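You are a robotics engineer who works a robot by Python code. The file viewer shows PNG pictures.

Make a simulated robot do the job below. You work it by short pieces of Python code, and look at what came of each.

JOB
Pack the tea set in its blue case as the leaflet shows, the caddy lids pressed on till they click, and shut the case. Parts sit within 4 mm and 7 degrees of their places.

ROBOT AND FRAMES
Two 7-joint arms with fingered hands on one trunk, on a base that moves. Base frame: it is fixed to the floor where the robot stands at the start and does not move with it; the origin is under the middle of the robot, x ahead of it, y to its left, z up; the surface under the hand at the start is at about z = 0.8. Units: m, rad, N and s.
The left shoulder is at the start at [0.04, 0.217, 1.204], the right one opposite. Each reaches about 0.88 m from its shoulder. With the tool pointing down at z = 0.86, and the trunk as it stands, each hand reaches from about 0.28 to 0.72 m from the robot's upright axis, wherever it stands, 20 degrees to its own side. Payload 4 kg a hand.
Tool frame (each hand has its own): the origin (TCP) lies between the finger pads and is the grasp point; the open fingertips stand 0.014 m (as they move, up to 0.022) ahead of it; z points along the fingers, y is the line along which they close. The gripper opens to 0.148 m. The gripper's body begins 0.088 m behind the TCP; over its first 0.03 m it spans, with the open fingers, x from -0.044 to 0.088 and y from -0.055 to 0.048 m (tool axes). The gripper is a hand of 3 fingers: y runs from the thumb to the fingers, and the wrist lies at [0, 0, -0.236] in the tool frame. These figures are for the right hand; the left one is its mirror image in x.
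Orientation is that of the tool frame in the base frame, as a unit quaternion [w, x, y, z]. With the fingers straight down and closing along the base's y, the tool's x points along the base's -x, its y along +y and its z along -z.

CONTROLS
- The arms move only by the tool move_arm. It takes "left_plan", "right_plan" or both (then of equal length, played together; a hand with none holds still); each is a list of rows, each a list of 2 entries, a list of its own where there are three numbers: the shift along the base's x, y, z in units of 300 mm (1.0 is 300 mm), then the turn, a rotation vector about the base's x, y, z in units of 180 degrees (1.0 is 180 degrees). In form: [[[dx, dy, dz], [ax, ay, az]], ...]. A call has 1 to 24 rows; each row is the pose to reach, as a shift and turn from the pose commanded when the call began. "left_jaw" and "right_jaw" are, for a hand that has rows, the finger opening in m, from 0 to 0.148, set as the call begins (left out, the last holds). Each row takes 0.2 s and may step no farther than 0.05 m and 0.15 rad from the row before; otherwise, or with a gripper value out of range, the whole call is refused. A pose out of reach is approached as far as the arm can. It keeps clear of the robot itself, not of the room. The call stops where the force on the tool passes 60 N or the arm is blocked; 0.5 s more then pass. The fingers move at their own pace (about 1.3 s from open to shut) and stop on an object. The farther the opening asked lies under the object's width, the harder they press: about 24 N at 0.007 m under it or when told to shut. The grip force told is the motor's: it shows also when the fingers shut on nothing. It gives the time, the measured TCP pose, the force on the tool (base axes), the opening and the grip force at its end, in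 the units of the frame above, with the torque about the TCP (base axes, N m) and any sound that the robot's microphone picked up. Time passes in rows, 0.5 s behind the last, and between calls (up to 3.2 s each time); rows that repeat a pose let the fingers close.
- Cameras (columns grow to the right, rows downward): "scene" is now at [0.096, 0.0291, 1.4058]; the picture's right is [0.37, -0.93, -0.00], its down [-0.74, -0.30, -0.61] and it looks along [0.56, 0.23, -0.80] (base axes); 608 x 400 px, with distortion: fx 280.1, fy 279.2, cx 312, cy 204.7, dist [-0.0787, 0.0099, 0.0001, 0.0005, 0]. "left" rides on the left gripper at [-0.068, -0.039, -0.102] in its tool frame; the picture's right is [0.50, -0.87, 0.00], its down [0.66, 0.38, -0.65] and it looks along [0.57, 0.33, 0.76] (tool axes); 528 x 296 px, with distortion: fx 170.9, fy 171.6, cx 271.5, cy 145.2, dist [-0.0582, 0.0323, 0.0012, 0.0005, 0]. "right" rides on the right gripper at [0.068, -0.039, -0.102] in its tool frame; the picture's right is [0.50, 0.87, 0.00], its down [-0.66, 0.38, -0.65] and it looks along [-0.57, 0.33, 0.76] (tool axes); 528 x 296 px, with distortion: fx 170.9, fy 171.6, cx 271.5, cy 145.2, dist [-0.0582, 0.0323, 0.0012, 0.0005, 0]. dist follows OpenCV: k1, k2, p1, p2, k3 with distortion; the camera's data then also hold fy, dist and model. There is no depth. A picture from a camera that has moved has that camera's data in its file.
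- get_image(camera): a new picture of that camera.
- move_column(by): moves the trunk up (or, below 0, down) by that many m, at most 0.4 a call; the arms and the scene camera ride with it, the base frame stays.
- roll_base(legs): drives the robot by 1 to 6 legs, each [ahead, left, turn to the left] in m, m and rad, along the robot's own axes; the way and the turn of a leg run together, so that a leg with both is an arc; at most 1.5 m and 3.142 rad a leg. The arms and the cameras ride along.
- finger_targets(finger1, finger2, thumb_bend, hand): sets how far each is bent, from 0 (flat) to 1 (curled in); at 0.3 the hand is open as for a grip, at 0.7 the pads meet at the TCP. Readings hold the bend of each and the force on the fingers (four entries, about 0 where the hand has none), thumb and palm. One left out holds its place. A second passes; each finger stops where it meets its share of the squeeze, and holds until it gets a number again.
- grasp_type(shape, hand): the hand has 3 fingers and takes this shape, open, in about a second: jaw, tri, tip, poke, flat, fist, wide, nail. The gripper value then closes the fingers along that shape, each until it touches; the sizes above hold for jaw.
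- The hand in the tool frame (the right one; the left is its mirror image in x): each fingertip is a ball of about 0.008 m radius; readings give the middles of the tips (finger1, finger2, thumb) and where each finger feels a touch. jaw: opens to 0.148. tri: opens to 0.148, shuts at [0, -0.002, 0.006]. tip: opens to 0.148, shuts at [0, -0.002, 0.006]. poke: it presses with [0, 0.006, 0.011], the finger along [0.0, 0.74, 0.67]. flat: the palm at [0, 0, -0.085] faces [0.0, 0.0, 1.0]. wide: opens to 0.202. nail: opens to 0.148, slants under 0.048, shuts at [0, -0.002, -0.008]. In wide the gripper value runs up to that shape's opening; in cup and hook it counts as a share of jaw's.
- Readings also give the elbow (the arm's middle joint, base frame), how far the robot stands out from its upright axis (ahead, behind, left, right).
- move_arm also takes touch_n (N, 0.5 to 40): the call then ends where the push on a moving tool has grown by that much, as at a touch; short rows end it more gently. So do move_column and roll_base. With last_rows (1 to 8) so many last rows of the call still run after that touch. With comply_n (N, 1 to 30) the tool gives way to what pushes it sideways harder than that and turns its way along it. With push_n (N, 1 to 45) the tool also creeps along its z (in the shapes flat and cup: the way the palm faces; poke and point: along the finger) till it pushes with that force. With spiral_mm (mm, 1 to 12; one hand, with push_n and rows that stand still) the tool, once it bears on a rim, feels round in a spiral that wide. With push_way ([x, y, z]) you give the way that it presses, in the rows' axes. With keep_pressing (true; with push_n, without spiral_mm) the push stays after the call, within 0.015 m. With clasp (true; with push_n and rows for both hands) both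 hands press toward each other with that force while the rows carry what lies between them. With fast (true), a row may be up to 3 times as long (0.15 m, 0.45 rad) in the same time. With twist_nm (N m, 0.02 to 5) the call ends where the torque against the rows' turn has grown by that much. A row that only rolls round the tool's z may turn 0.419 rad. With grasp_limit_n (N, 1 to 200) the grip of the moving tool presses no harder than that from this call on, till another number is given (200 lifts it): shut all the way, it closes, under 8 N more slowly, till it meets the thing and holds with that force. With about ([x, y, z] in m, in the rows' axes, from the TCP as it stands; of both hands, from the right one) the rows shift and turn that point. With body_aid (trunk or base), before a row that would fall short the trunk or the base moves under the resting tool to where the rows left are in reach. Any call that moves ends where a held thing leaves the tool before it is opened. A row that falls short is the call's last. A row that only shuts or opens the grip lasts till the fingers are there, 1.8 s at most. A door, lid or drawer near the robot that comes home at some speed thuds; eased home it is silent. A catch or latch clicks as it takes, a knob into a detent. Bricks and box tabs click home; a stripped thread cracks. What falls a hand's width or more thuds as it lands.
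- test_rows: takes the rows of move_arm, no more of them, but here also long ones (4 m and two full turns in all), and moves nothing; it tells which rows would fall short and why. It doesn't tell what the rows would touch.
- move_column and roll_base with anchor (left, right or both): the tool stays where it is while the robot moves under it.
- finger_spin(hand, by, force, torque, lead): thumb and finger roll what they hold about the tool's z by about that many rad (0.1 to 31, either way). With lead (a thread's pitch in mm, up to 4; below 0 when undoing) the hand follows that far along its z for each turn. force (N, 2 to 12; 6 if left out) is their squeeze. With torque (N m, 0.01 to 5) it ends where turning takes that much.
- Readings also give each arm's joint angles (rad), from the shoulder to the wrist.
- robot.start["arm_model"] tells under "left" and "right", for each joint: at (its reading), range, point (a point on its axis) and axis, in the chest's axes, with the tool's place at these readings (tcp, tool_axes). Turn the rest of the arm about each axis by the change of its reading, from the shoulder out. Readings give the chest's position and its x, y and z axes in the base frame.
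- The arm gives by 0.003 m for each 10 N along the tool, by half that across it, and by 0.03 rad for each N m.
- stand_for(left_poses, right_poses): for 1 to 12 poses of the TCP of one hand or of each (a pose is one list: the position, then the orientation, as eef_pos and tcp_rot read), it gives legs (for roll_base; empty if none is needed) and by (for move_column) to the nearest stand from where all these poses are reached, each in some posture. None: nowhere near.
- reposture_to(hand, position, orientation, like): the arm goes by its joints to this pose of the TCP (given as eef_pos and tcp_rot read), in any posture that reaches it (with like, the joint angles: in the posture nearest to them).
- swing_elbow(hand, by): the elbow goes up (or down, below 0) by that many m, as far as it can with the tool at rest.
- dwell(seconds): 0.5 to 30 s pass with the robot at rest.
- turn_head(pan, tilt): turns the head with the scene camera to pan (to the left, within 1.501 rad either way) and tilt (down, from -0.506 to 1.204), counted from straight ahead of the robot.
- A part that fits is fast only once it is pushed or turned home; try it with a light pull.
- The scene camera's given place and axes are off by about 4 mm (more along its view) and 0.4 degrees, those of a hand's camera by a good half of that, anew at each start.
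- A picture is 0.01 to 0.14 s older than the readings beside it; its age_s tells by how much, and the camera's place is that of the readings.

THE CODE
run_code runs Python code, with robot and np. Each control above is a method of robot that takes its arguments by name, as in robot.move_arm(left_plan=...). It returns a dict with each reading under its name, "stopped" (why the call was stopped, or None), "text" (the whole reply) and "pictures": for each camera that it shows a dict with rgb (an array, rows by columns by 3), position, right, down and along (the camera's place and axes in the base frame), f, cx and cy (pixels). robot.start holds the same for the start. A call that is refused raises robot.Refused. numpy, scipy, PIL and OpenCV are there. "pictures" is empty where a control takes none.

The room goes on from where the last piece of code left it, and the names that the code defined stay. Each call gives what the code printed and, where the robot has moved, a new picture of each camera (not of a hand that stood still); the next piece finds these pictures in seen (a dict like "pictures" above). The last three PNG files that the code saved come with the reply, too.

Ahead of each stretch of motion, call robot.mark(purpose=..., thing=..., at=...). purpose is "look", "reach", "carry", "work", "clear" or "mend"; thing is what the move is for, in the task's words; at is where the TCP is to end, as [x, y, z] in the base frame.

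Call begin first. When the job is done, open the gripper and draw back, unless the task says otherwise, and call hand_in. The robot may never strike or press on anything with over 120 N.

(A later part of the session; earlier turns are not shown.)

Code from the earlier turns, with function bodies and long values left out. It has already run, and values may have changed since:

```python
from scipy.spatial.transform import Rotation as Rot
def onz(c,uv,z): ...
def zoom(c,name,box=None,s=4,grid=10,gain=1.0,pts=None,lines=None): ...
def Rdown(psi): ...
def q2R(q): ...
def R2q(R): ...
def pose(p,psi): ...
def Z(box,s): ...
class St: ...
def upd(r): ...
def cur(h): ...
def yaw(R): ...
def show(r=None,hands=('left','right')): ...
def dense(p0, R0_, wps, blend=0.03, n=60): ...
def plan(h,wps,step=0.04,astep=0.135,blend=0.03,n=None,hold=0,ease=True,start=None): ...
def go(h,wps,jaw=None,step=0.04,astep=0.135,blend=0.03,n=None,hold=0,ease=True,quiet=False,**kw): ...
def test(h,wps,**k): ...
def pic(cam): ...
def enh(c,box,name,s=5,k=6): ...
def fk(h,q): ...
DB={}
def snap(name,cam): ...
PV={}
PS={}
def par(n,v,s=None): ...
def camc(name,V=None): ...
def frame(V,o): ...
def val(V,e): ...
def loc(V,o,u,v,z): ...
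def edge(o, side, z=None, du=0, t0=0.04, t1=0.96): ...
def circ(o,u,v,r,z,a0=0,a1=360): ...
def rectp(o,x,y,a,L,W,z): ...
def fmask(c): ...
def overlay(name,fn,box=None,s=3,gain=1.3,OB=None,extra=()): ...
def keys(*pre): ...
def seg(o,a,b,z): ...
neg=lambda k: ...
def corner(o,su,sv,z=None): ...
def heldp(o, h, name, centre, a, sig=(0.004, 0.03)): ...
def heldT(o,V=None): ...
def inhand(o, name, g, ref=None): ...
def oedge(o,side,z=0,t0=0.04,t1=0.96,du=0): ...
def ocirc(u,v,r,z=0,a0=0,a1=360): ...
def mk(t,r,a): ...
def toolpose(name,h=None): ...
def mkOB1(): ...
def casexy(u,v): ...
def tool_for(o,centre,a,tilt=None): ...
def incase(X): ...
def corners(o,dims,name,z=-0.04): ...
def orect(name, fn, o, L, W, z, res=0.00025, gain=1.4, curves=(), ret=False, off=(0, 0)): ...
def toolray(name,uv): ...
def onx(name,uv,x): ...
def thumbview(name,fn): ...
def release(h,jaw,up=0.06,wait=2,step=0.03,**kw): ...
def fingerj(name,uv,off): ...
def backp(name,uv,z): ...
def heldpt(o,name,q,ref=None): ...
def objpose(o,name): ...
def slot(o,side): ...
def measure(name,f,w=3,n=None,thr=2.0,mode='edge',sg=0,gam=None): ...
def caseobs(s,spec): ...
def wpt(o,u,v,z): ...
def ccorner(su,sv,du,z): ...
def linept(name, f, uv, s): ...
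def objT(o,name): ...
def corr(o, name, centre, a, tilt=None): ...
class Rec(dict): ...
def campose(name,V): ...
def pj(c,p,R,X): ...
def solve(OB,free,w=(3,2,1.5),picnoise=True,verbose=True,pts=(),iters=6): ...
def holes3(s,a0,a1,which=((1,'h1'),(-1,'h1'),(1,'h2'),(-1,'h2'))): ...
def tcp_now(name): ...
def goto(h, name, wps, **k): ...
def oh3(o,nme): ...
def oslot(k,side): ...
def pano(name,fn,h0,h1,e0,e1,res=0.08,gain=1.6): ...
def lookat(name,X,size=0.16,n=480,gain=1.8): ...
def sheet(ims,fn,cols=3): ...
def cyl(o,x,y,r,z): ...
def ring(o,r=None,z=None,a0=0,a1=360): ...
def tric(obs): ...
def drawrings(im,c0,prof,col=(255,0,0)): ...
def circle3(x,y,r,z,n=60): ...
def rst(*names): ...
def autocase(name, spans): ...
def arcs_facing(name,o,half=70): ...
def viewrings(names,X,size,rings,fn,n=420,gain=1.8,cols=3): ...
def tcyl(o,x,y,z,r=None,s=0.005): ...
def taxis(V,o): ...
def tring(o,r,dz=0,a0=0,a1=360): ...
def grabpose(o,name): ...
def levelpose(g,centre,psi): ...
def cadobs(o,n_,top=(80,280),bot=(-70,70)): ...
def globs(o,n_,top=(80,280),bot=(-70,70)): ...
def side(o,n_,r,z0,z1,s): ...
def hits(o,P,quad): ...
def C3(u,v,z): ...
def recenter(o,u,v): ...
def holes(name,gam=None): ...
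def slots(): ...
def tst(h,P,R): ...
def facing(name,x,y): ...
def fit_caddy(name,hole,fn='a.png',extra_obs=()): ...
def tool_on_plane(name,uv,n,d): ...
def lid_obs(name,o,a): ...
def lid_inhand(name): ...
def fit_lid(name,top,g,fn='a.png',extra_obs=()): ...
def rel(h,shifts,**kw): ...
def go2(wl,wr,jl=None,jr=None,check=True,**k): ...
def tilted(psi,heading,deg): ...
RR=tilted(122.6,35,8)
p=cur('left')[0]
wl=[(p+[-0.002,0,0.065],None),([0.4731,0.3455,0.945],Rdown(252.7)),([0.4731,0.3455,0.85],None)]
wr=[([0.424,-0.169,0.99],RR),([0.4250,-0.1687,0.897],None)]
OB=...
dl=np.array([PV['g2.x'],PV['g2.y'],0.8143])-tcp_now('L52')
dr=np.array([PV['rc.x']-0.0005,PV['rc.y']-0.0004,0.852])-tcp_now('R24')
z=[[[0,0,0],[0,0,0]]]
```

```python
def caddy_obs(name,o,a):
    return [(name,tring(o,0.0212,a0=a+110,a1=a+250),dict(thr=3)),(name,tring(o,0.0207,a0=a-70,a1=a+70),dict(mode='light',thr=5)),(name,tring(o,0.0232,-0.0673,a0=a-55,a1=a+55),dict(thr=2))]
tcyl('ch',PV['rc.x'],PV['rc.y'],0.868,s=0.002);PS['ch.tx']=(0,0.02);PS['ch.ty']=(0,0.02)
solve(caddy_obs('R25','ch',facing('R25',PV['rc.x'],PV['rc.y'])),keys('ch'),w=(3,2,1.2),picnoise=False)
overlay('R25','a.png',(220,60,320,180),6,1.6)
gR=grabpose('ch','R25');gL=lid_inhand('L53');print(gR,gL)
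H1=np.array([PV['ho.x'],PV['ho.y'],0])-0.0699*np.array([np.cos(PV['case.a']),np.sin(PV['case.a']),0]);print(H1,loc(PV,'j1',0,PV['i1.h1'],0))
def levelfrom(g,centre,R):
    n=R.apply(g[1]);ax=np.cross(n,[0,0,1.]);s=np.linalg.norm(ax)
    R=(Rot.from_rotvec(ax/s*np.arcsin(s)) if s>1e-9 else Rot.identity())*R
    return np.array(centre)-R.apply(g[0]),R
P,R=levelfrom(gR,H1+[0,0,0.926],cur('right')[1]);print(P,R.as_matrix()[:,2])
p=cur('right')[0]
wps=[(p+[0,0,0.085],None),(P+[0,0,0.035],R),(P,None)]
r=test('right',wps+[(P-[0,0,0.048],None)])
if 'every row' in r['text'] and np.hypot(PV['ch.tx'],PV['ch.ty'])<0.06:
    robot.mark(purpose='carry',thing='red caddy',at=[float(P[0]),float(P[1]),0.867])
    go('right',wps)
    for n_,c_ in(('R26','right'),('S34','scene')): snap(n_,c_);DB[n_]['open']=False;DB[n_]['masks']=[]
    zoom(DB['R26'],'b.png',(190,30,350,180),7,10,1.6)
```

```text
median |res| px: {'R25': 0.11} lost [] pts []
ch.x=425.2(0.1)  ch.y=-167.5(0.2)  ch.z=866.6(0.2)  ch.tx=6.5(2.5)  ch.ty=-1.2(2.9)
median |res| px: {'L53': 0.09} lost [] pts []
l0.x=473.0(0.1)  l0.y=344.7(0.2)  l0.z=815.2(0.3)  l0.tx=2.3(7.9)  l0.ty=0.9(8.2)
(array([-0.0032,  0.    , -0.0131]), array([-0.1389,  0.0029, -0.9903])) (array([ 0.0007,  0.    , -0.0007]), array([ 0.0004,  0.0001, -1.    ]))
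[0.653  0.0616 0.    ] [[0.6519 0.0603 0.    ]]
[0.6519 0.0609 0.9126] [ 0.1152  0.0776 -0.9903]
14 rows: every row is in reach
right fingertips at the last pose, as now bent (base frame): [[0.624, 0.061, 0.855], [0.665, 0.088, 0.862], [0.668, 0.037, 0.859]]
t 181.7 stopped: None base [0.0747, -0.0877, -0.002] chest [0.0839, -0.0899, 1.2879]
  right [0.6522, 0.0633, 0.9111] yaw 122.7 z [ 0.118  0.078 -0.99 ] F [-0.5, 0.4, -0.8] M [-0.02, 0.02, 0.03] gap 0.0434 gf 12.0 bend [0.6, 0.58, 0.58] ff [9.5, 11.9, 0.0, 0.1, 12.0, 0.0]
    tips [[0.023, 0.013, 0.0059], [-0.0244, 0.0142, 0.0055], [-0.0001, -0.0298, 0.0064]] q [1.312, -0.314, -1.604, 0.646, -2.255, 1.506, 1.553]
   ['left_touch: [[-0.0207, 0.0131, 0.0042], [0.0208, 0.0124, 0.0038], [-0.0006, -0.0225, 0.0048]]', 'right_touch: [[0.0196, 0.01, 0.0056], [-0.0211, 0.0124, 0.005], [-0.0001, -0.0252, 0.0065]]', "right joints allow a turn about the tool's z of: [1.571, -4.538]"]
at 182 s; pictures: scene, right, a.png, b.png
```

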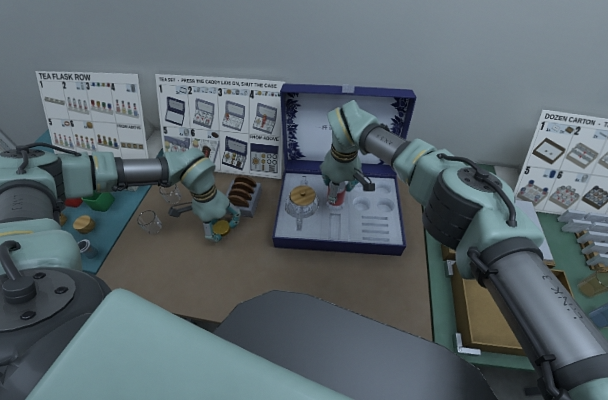

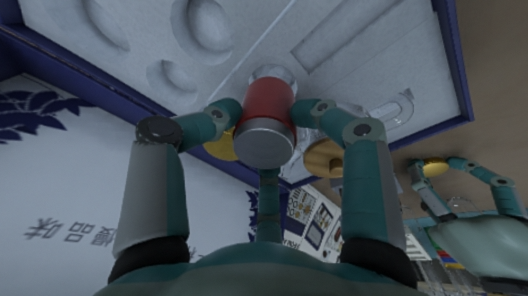

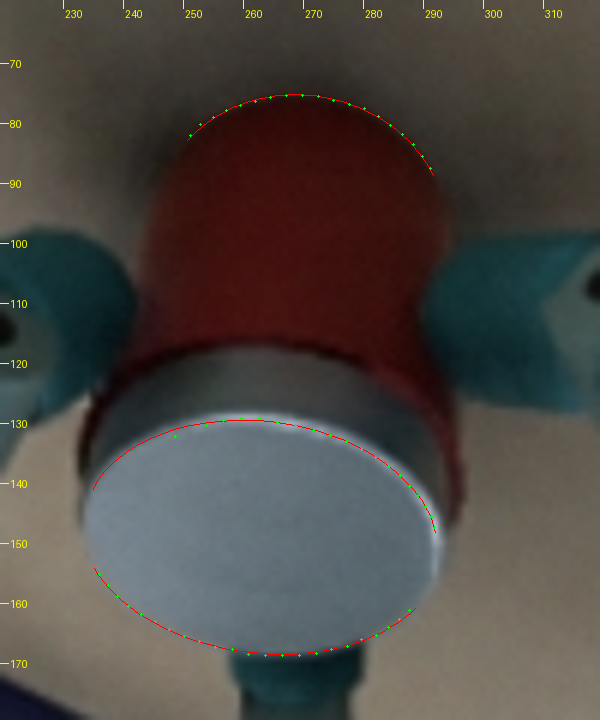

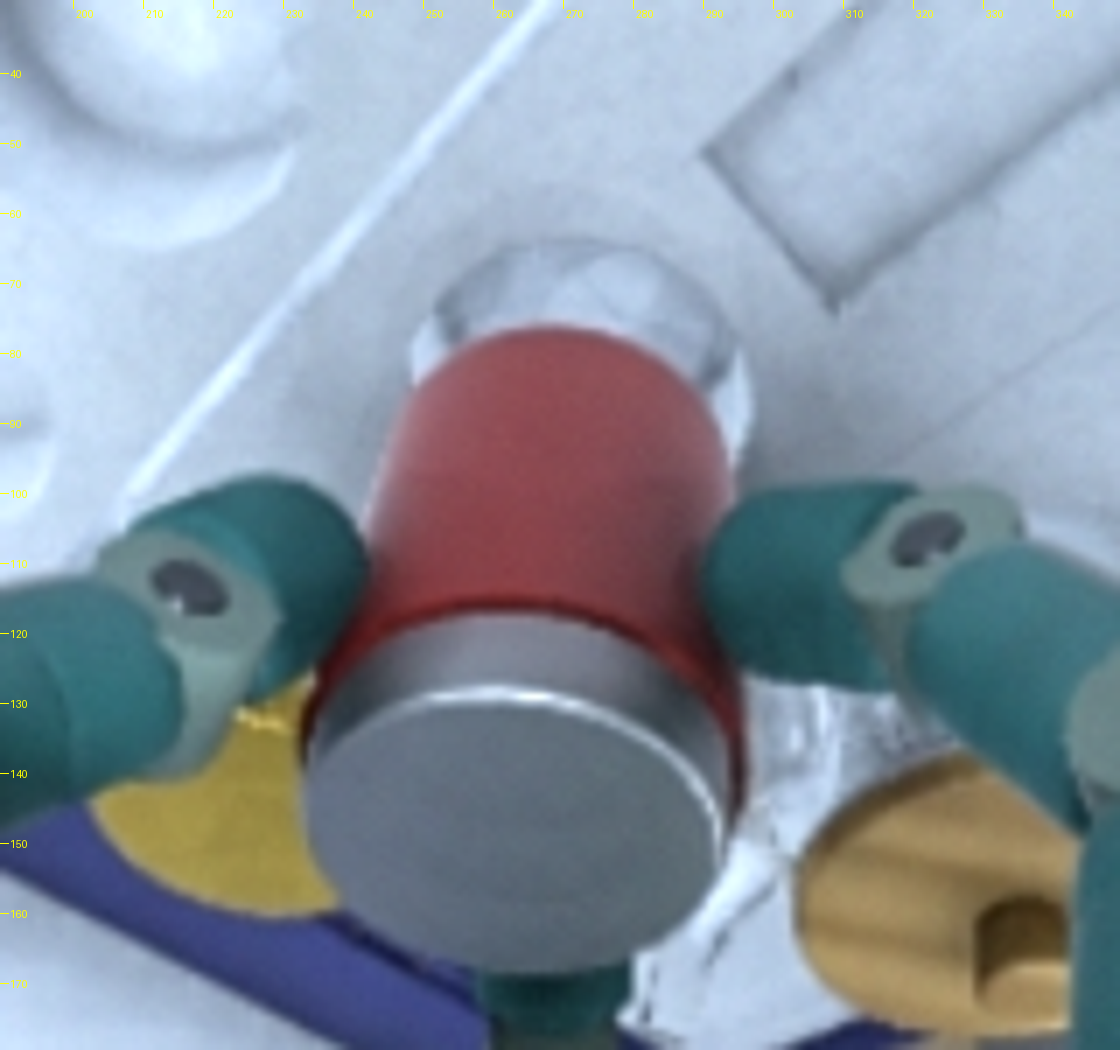

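```python
def fit_caddy2(name,hole,g,fn='a.png',extra_obs=()):
    P,R=toolpose(name)[:2];R=R if isinstance(R,Rot) else Rot.from_matrix(R);a=facing(name,P[0],P[1]);rst(name)
    tcyl('ch',*(P+R.apply(g[0])),s=0.001);n0=R.apply(g[1]);par('ch.tx',n0[0],0.02);par('ch.ty',n0[1],0.02)
    cyl('ho',hole[0],hole[1],0.025,0.8448);PS['ho.r']=(0.025,0.0002);PS['ho.z']=(0.8448,0.0003);PS['ho.x']=(hole[0],0.002);PS['ho.y']=(hole[1],0.002)
    solve(caddy_obs(name,'ch',a)+[(name,ring('ho',a0=a-85,a1=a+100),dict(thr=1.5))]+list(extra_obs),keys('ch','ho'),w=(3,2,1.2))
    overlay(name,fn,(220,50,320,175),9,1.4)
    foot=np.array([PV['ch.x'],PV['ch.y'],PV['ch.z']])-0.0673*taxis(PV,'ch');d=np.array([PV['ho.x'],PV['ho.y']])-foot[:2]
    print('foot',foot,'shift',d,'tcp',tcp_now(name),toolpose(name)[0]);return d
d=fit_caddy2('R26',(0.6525,0.061),gR,extra_obs=autocase('R26',[('u-',.5,.97),('u+',.03,.4),('v+',.03,.25)]));print(cur('right')[0],P)
```

```text
median |res| px: {'R26': 0.1} lost [] pts []
ch.x=654.1(0.3)  ch.y=62.2(0.4)  ch.z=926.9(0.2)  ch.tx=-14.8(2.8)  ch.ty=-17.5(2.7)  ho.x=651.8(0.3)  ho.y=60.6(0.4)  ho.r=24.9(0.1)  ho.z=844.8(0.3)
foot [0.6551 0.0634 0.8596] shift [-0.0033 -0.0028] tcp [0.653  0.062  0.9134] [0.6523 0.0627 0.9121]
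[0.6522 0.0633 0.9111] [0.6519 0.0609 0.9126]
at 182 s; pictures: a.png
```

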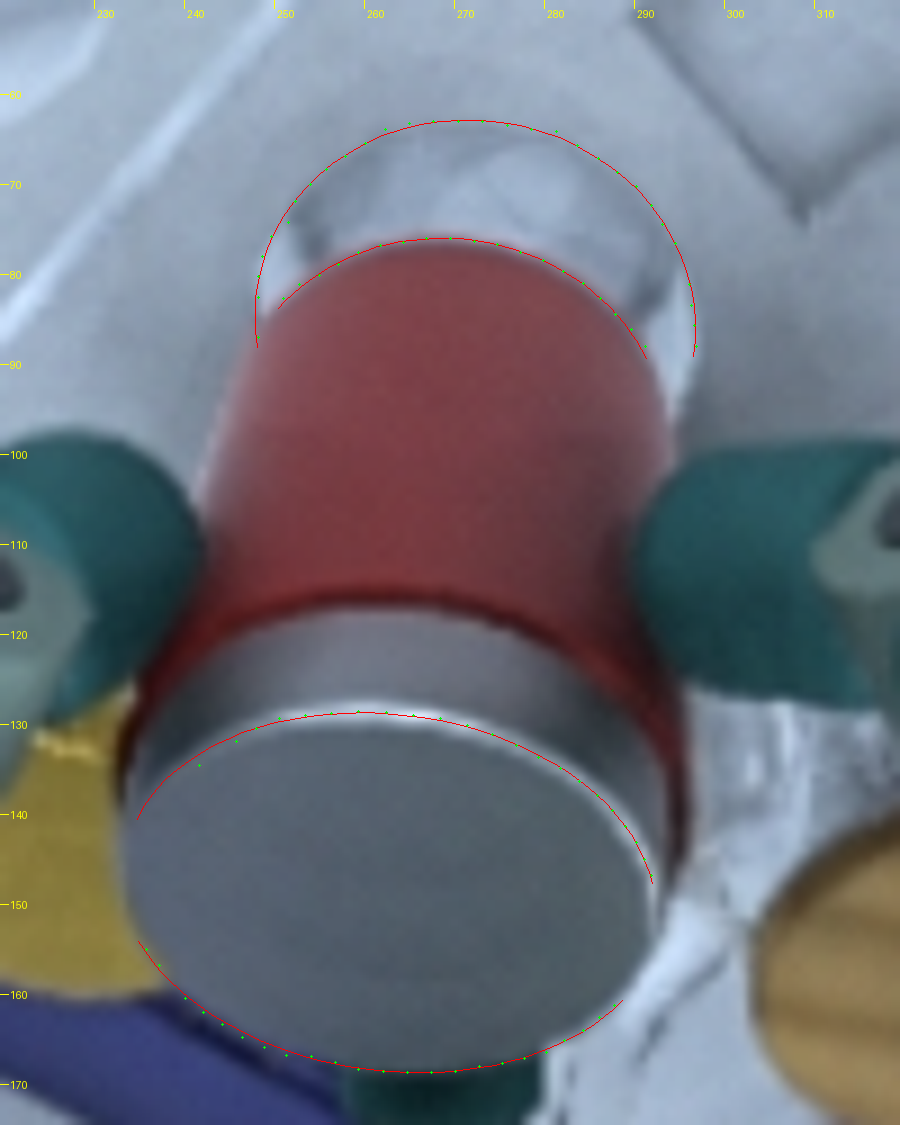

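```python
dx,dy=-0.003,-0.002
r=rel('right',[(dx,dy,-0.004)]+[(dx,dy,-0.004-0.005*k) for k in range(1,10)],touch_n=3.5)
snap('R27','right');DB['R27']['open']=False;DB['R27']['masks']=[]
zoom(DB['R27'],'b.png',(190,50,350,190),6,10,1.4)
```

```text
t 184.6 stopped: stopped in row 10 (right hand): the force on the tool changed by as much as was asked; the commanded pose now lies on the row's line, as far along as the tool got base [0.0747, -0.0877, -0.002] chest [0.0838, -0.0898, 1.2878]
  right [0.6498, 0.0607, 0.8661] yaw 122.6 z [ 0.119  0.076 -0.99 ] F [0.7, -1.0, 1.0] M [-0.06, -0.03, -0.03] gap 0.043 gf 12.2 bend [0.6, 0.58, 0.58] ff [9.7, 11.7, 0.0, 0.1, 13.6, 0.0]
    tips [[0.0234, 0.0133, 0.0047], [-0.0259, 0.0145, 0.0059], [0.0004, -0.0306, 0.006]] q [1.227, -0.368, -1.609, 0.492, -2.253, 1.408, 1.506]
   ['left_touch: [[-0.0203, 0.0128, 0.0042], [0.0218, 0.0118, 0.0038], [0.0002, -0.023, 0.0035]]', 'right_touch: [[0.0188, 0.0104, 0.0065], [-0.0219, 0.0118, 0.0048], [0.0003, -0.0256, 0.0064]]', "right joints allow a turn about the tool's z of: [1.571, -4.538]", "stopped in row 10 (right hand): the force on the tool changed by as much as was asked; the commanded pose now lies on the row's line, as far along as the tool got"]
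at 185 s; pictures: scene, right, b.png
```

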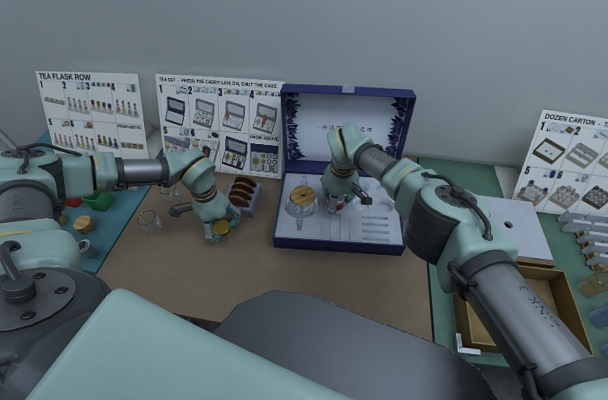

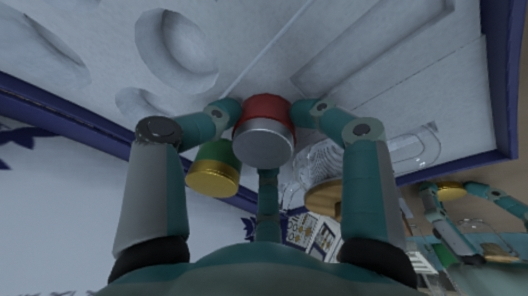

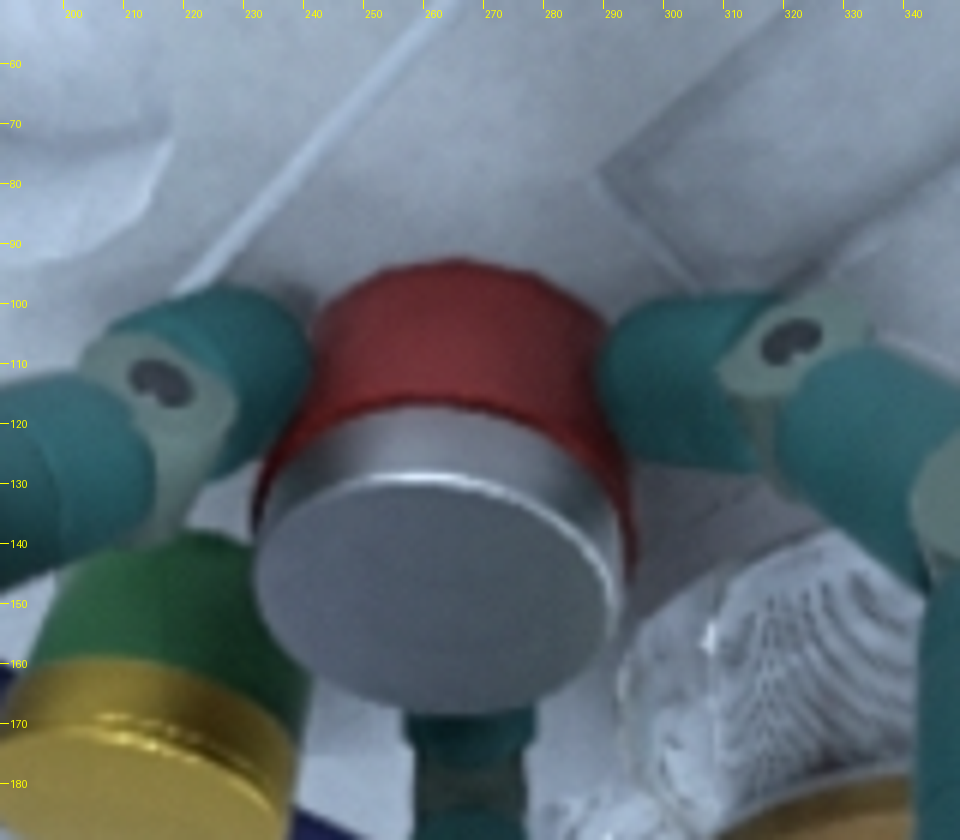

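```python
robot.mark(purpose='clear',thing='red caddy',at=[0.47,-0.27,1.03])
go('right',[(None,None)],jaw=0.06,n=1)
snap('R28','right');DB['R28']['open']=False;DB['R28']['masks']=[]
P=toolpose('R28')[0];a=facing('R28',P[0],P[1])
tcyl('cr',0.6513,0.0605,0.8807,s=0.002);PS['cr.tx']=(0,0.01);PS['cr.ty']=(0,0.01);PS['cr.z']=(0.8807,0.0007)
solve(caddy_obs('R28','cr',a)[:2]+autocase('R28',[('u-',.6,.97),('u+',.03,.35),('v+',.03,.25)]),keys('cr'),w=(3,2,1.2))
robot.mark(purpose='carry',thing='caddy lid',at=[PV['cr.x'],PV['cr.y'],0.884])
T=np.array([PV['cr.x'],PV['cr.y'],0]);RL=Rdown(245);T=T-RL.apply(gL[0])*[1,1,0]
wl=[(cur('left')[0]+[0,0,0.125],None),(T+[0,0,0.955],RL),(T+[0,0,0.899],None)]
wr=[(cur('right')[0]+[-0.003,-0.002,0.085],None),([0.47,-0.27,1.03],Rdown(112))]
if go2(wl,wr) is not None:
    for n_,c_ in(('L54','left'),('R29','right'),('S35','scene')): snap(n_,c_);DB[n_]['open']=False;DB[n_]['masks']=[]
    print(T,toolpose('L54')[0])
    zoom(DB['L54'],'b.png',(210,55,330,170),8,10,1.6)
```

```text
t 186.0 stopped: None base [0.0747, -0.0877, -0.002] chest [0.0837, -0.0898, 1.2878]
  right [0.6495, 0.0609, 0.8649] yaw 122.7 z [ 0.118  0.078 -0.99 ] F [-0.8, -0.4, -0.4] M [0.02, -0.02, 0.01] gap 0.0593 gf 0.1 bend [0.54, 0.54, 0.54] ff [0.0, 0.0, 0.0, 0.0, 0.0, 0.1]
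    tips [[0.0318, 0.0193, 0.006], [-0.0327, 0.0196, 0.0055], [-0.0003, -0.0378, 0.0069]] q [1.225, -0.367, -1.609, 0.494, -2.253, 1.407, 1.508]
   ['left_mean force: [0.09, 0.09, 0.32]', 'left_touch: [[-0.0204, 0.0134, 0.0043], [0.021, 0.0121, 0.0038], [-0.0005, -0.023, 0.0029]]', 'right_mean force: [0.08, 0.34, 0.34]', "right joints allow a turn about the tool's z of: [1.571, -4.538]"]
median |res| px: {'R28': 0.1} lost [] pts []
cr.x=653.8(0.4)  cr.y=61.0(0.6)  cr.z=880.3(0.4)  cr.tx=0.0(6.1)  cr.ty=1.6(5.6)
14 every row is in reach
left fingertips at the last pose, as now bent (base frame): [[0.624, 0.057, 0.894], [0.67, 0.036, 0.894], [0.665, 0.086, 0.893]]
right fingertips at the last pose, as now bent (base frame): [[0.432, -0.266, 1.025], [0.492, -0.241, 1.025], [0.483, -0.307, 1.025]]
t 190.3 stopped: None base [0.0747, -0.0877, -0.002] chest [0.0823, -0.0942, 1.2873]
  left [0.6533, 0.0614, 0.8986] yaw -115.1 z [ 0.003  0.003 -1.   ] F [0.0, 0.8, -0.9] M [0.01, 0.0, -0.01] gap 0.0437 gf 12.2 bend [0.59, 0.59, 0.59] ff [11.0, 10.9, 0.0, 0.0, 9.8, 0.0]
    tips [[-0.0248, 0.0145, 0.005], [0.025, 0.0143, 0.0046], [0.0007, -0.0283, 0.0061]] q [1.272, 0.435, -1.524, 1.281, -2.335, 1.7, 1.478]
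  right [0.47, -0.2715, 1.0301] yaw 112.0 z [ 0.004 -0.001 -1.   ] F [-0.3, 0.0, 0.6] M [0.0, 0.0, 0.01] gap 0.0592 gf 0.0 bend [0.54, 0.54, 0.54] ff [0.1, 0.0, 0.1, 0.0, 0.1, 0.0]
    tips [[0.0318, 0.0193, 0.006], [-0.0327, 0.0196, 0.0055], [-0.0003, -0.0378, 0.0069]] q [1.539, 0.768, -1.6, 2.218, -2.227, 1.874, 2.04]
   ['left_touch: [[-0.0214, 0.0124, 0.004], [0.0212, 0.0122, 0.0039], [0.0004, -0.0228, 0.0044]]', "left joints allow a turn about the tool's z of: [4.538, -1.745]", "right joints allow a turn about the tool's z of: [1.396, -5.236]"]
[0.6532 0.0614 0.    ] [0.6523 0.0609 0.8979]
at 190 s; pictures: scene, right, left, b.png
```

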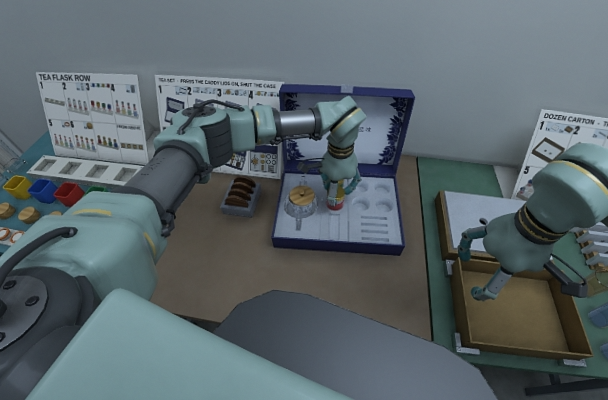

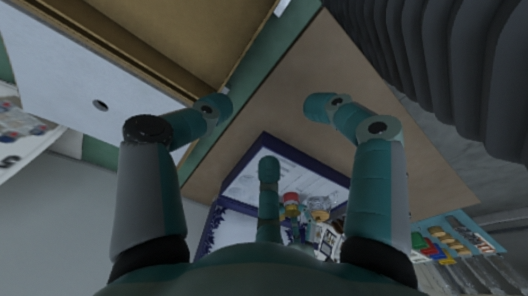

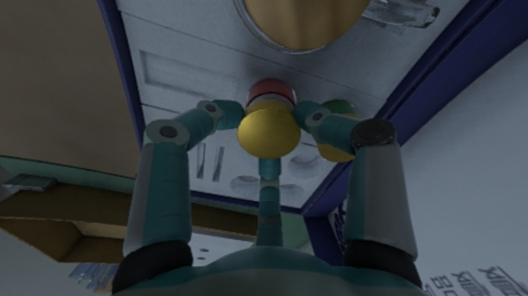

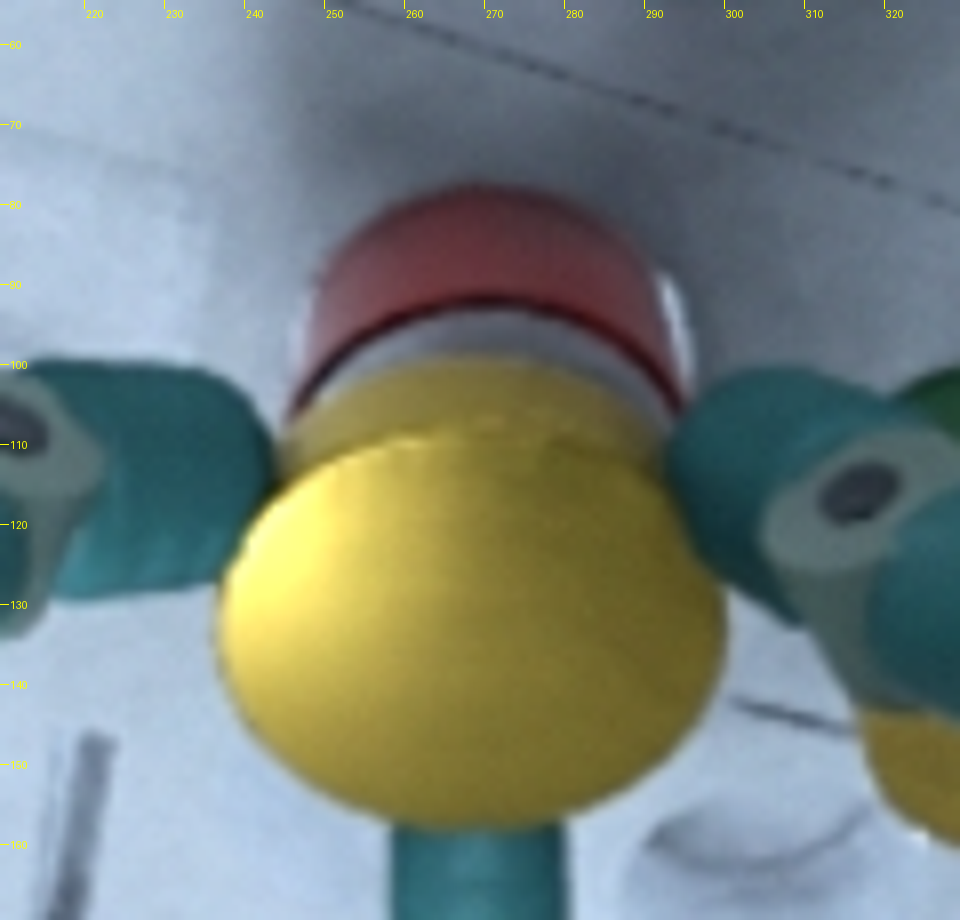

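```python
P,R=toolpose('L54')[:2];R=R if isinstance(R,Rot) else Rot.from_matrix(R);a=facing('L54',P[0],P[1])
tcyl('lh',*(P+R.apply(gL[0])),s=0.0005);n0=R.apply(gL[1]);par('lh.tx',n0[0],0.01);par('lh.ty',n0[1],0.01)
par('nk.x',PV['cr.x'],0.002);par('nk.y',PV['cr.y'],0.002);PS['nk.s']=(0.8702,0.0004);PS['nk.q']=(0.0228,0.0001)
solve(lid_obs('L54','lh',a)+[('L54',ring('nk',r='nk.q',z='nk.s',a0=a-65,a1=a+65),dict(mode='dark',thr=4))],keys('lh')+['nk.x','nk.y','nk.s','nk.q'],w=(2.2,1.4,1.2),picnoise=False)
overlay('L54','a.png',(220,65,320,170),8,1.6)
d=np.array([PV['nk.x']-PV['lh.x'],PV['nk.y']-PV['lh.y']]);print(d)
```

```text
median |res| px: {'L54': 0.08} lost [] pts []
lh.x=653.1(0.1)  lh.y=60.1(0.1)  lh.z=899.2(0.2)  lh.tx=8.4(7.6)  lh.ty=-10.6(7.1)  nk.x=654.8(0.2)  nk.y=60.8(0.2)  nk.s=870.2(0.4)  nk.q=22.8(0.1)
[0.0017 0.0007]
at 190 s; pictures: a.png
```

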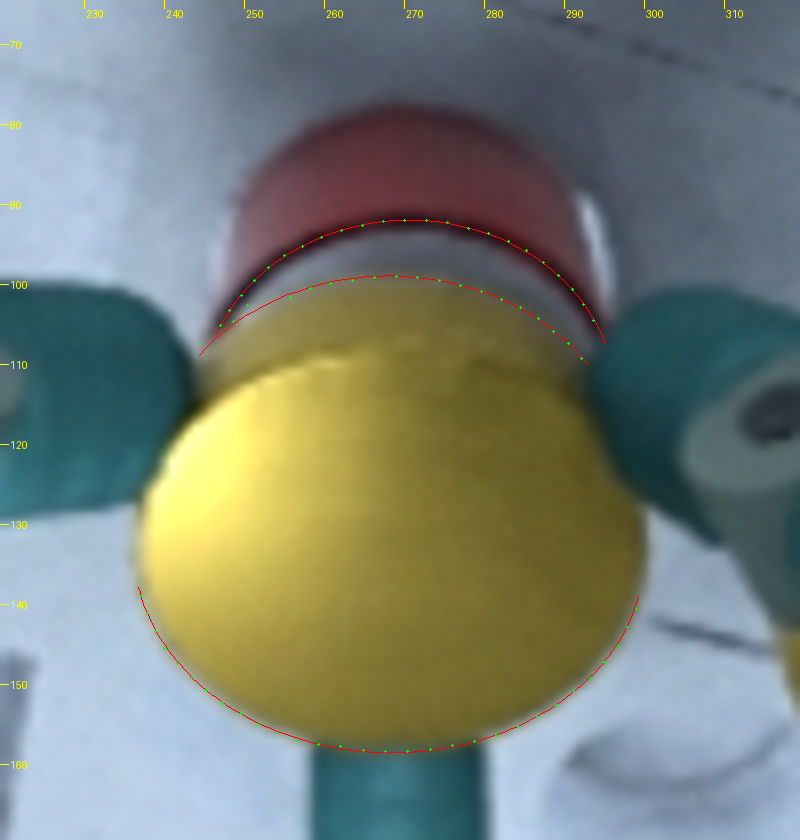

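```python
robot.mark(purpose='work',thing='caddy lid',at=[0.6545,0.0615,0.883])
dx,dy=0.0015,0.0006
r=rel('left',[(dx,dy,-0.001)]+[(dx,dy,-0.001-0.003*k) for k in range(1,8)],touch_n=5)
snap('L55','left');DB['L55']['open']=False;DB['L55']['masks']=[]
print(toolpose('L55')[0]);zoom(DB['L55'],'b.png',(210,55,330,170),8,10,1.6)
```

```text
t 192.6 stopped: stopped in row 8 (left hand): the force on the tool changed by as much as was asked; the commanded pose now lies on the row's line, as far along as the tool got base [0.0747, -0.0877, -0.002] chest [0.0822, -0.0944, 1.2873]
  left [0.6547, 0.0621, 0.8838] yaw -115.0 z [ 0.005  0.003 -1.   ] F [-0.4, -0.6, 1.8] M [-0.04, -0.01, 0.04] gap 0.0449 gf 12.1 bend [0.59, 0.59, 0.58] ff [11.1, 10.8, 0.0, 0.0, 10.7, 0.1]
    tips [[-0.0262, 0.0148, 0.005], [0.025, 0.0143, 0.0046], [0.0004, -0.0279, 0.0053]] q [1.244, 0.419, -1.522, 1.237, -2.337, 1.667, 1.466]
   ['left_touch: [[-0.021, 0.0135, 0.004], [0.0201, 0.0127, 0.005], [0.0001, -0.0228, 0.0042]]', "left joints allow a turn about the tool's z of: [4.538, -1.745]", 'heard: snap', "stopped in row 8 (left hand): the force on the tool changed by as much as was asked; the commanded pose now lies on the row's line, as far along as the tool got"]
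[0.6542 0.0625 0.8819]
at 193 s; pictures: scene, left, b.png
```

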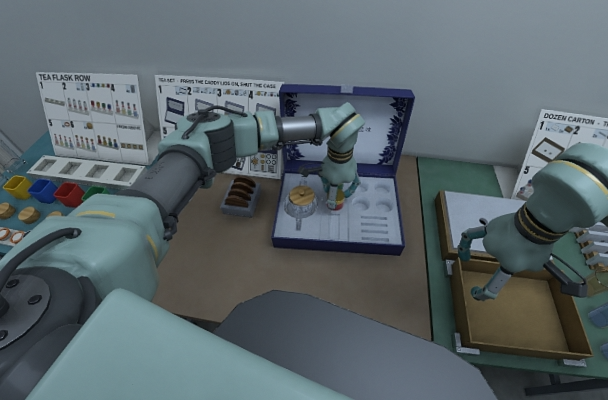

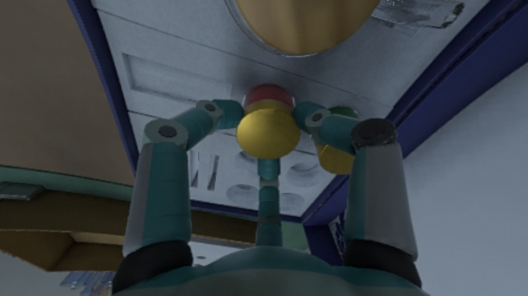

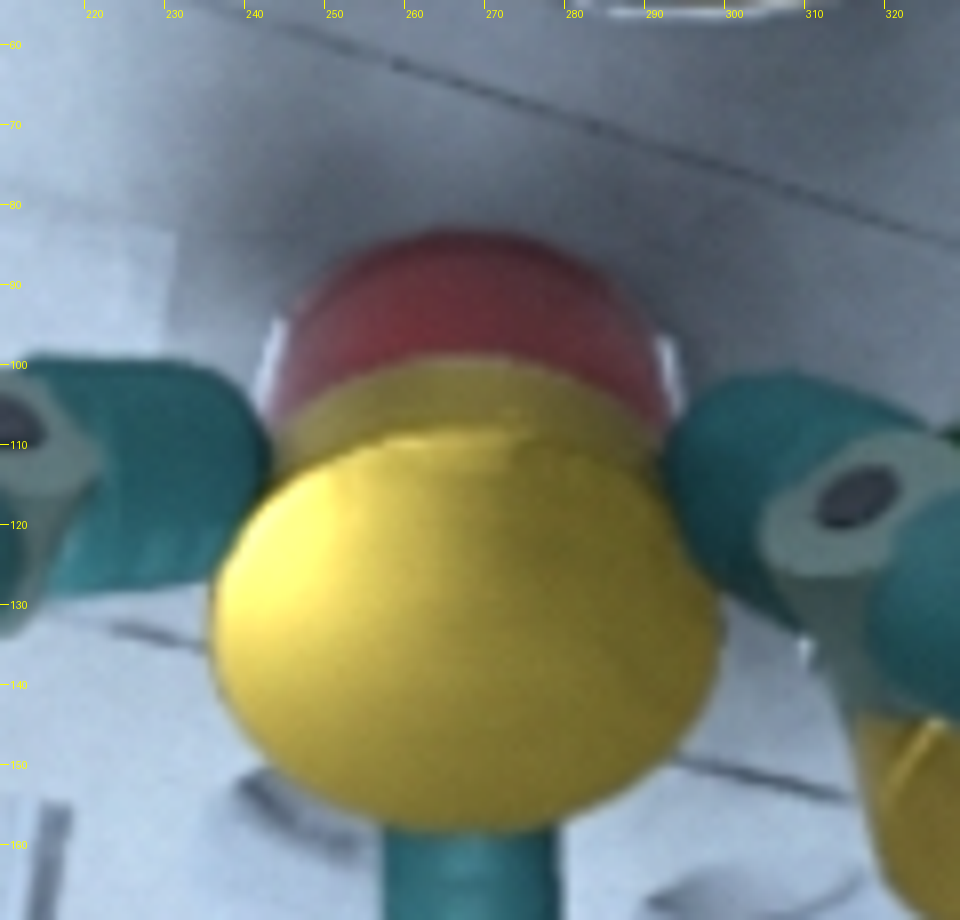

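```python
robot.mark(purpose='clear',thing='caddy lid',at=[0.654,0.062,0.95])
go('left',[(None,None)],jaw=0.058,n=1)
robot.mark(purpose='look',thing='scoop and cups',at=[0.81,0.27,1.165])
p=cur('left')[0]
RK=tilted(135,14,22)
wps=[(p+[0,0,0.06],None),([0.645,0.13,1.15],Rdown(185)),([0.812,0.272,1.17],RK)]
r=test('left',wps,blend=0.05)
if 'every row' in r['text']:
    go('left',wps,blend=0.05)
    for n_,c_ in(('L56','left'),('S36','scene')): snap(n_,c_);DB[n_]['open']=False;DB[n_]['masks']=[]
    zoom(DB['L56'],'b.png',(0,0,528,200),3,20,2.2)
```

```text
t 193.7 stopped: None base [0.0747, -0.0877, -0.002] chest [0.0822, -0.0944, 1.2873]
  left [0.6546, 0.0616, 0.8828] yaw -115.1 z [ 0.003  0.003 -1.   ] F [-0.1, -0.1, -1.2] M [0.01, -0.01, -0.02] gap 0.0581 gf 0.1 bend [0.55, 0.55, 0.54] ff [0.1, 0.0, 0.0, 0.0, 0.0, 0.1]
    tips [[-0.0312, 0.0183, 0.0059], [0.0313, 0.0191, 0.0059], [0.0007, -0.0356, 0.0063]] q [1.244, 0.419, -1.522, 1.237, -2.337, 1.667, 1.468]
   ['left_mean force: [0.16, 0.0, 1.09]', 'right_mean force: [0.06, -0.12, 0.02]', "left joints allow a turn about the tool's z of: [4.538, -1.745]"]
18 rows: every row is in reach
left fingertips at the last pose, as now bent (base frame): [[0.822, 0.306, 1.171], [0.782, 0.264, 1.151], [0.839, 0.246, 1.172]]
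t 198.9 stopped: None base [0.0747, -0.0877, -0.002] chest [0.0825, -0.0938, 1.2873]
  left [0.8119, 0.2713, 1.1706] yaw 133.4 z [ 0.358  0.085 -0.93 ] F [0.6, -0.1, -0.3] M [0.0, 0.01, 0.01] gap 0.0585 gf 0.0 bend [0.55, 0.55, 0.54] ff [0.1, 0.1, 0.0, 0.1, 0.1, 0.0]
    tips [[-0.0324, 0.018, 0.0064], [0.0326, 0.02, 0.0064], [-0.0006, -0.0374, 0.0066]] q [1.803, 0.496, -1.772, 0.684, -1.997, 1.58, -1.058]
   ["left joints allow a turn about the tool's z of: [1.92, -4.189]"]
at 199 s; pictures: scene, left, b.png
```

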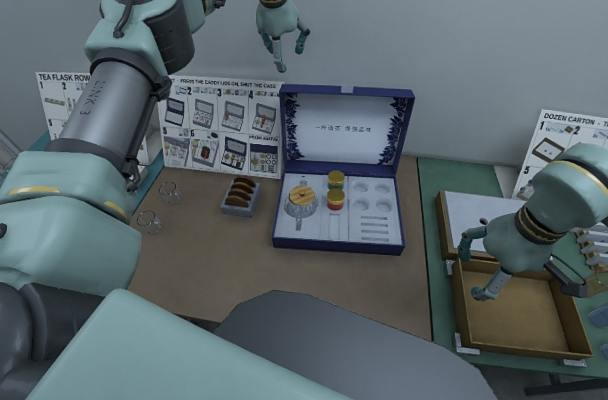

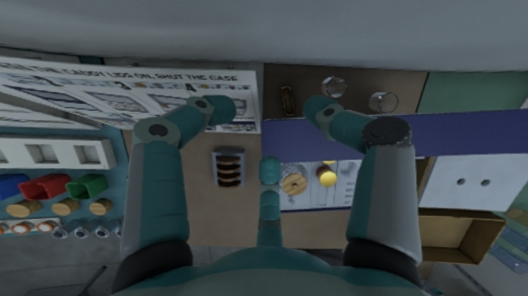

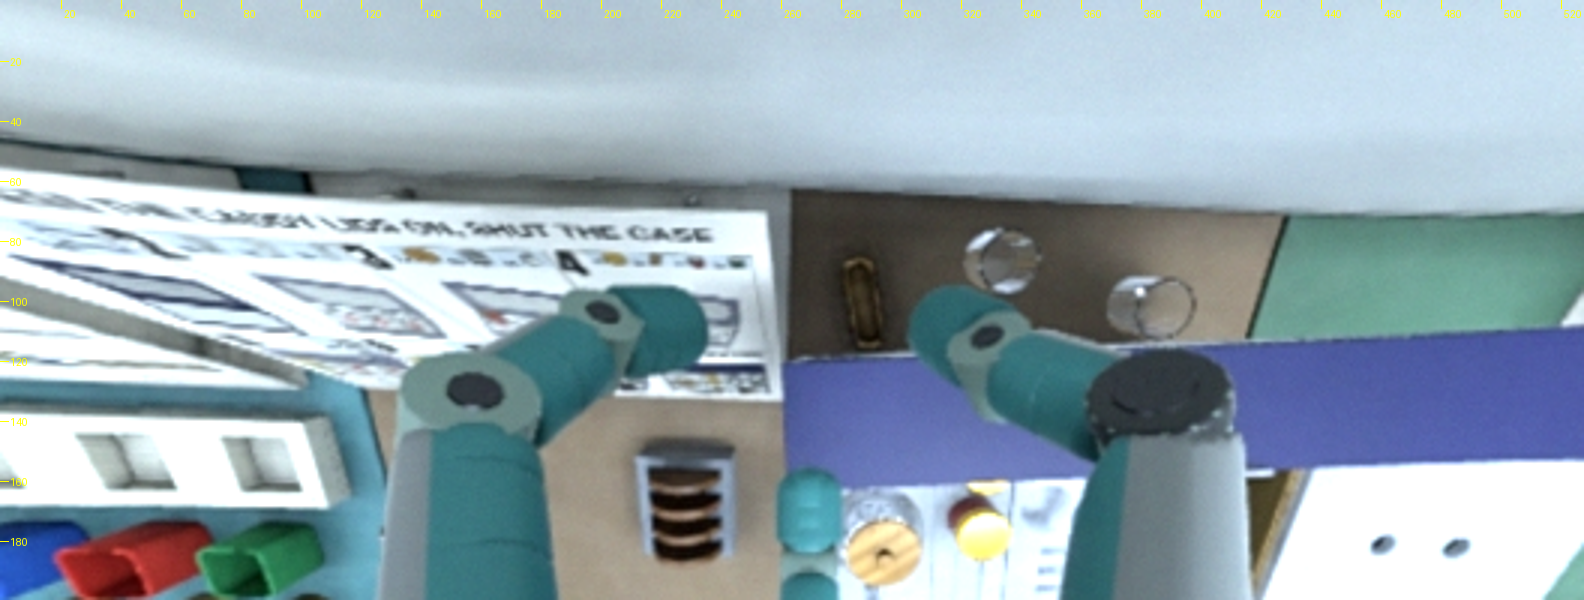

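```python
zoom(DB['L56'],'a.png',(255,50,435,135),8,10,2.6)
c=camc('L56');print('cam',c['position'],incase(c['position']))
def T3(X):
    cc,e1,e2=frame(PV,'tab');X=np.atleast_2d(X);return np.round(np.c_[(X[:,:2]-cc)@e1,(X[:,:2]-cc)@e2,X[:,2]],4)
for nm,uv,z in (('scoop far',(286,85),0.805),('scoop near',(289,115),0.805),('cupC rim',(335.5,86.5),0.856),('cupD rim',(388,101.5),0.856),('wall',(300,63),0.799),('wall',(420,71),0.799),('tab corner',(428,71),0.799),('stand',(263,63),0.80),('stand',(262,118),0.80)):
    X=np.ravel(onz(c,uv,z));print(nm,np.round(X,4),'case',incase(X),'tab',T3(X))
zoom(DB['S36'],'b.png',(265,70,435,260),6,10,1.5)
```

```text
cam [0.8459 0.278  1.2934] [[0.2574 0.1596 1.2934]]
scoop far [0.8585 0.2379 0.805 ] case [[0.2573 0.1177 0.805 ]] tab [[ 0.267 -0.044  0.805]]
scoop near [0.7826 0.2065 0.805 ] case [[0.1755 0.1106 0.805 ]] tab [[ 0.186 -0.058  0.805]]
cupC rim [0.8863 0.1237 0.856 ] case [[0.2494 0.0004 0.856 ]] tab [[ 0.269  -0.1615  0.856 ]]
cupD rim [ 0.8891 -0.0203  0.856 ] case [[ 0.2087 -0.1378  0.856 ]] tab [[ 0.2402 -0.3026  0.856 ]]
wall [0.922  0.2173 0.799 ] case [[0.3116 0.0789 0.799 ]] tab [[ 0.3244 -0.078   0.799 ]]
wall [ 0.9915 -0.1058  0.799 ] case [[ 0.2805 -0.2502  0.799 ]] tab [[ 0.3213 -0.4086  0.799 ]]
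tab corner [ 0.997  -0.1268  0.799 ] case [[ 0.2795 -0.2718  0.799 ]] tab [[ 0.3221 -0.4302  0.799 ]]
stand [0.8961 0.3121 0.8   ] case [[0.3156 0.1771 0.8   ]] tab [[0.32   0.0202 0.8   ]]
stand [0.7533 0.279  0.8   ] case [[0.1694 0.1885 0.8   ]] tab [[0.1734 0.0191 0.8   ]]
at 199 s; pictures: a.png, b.png
```

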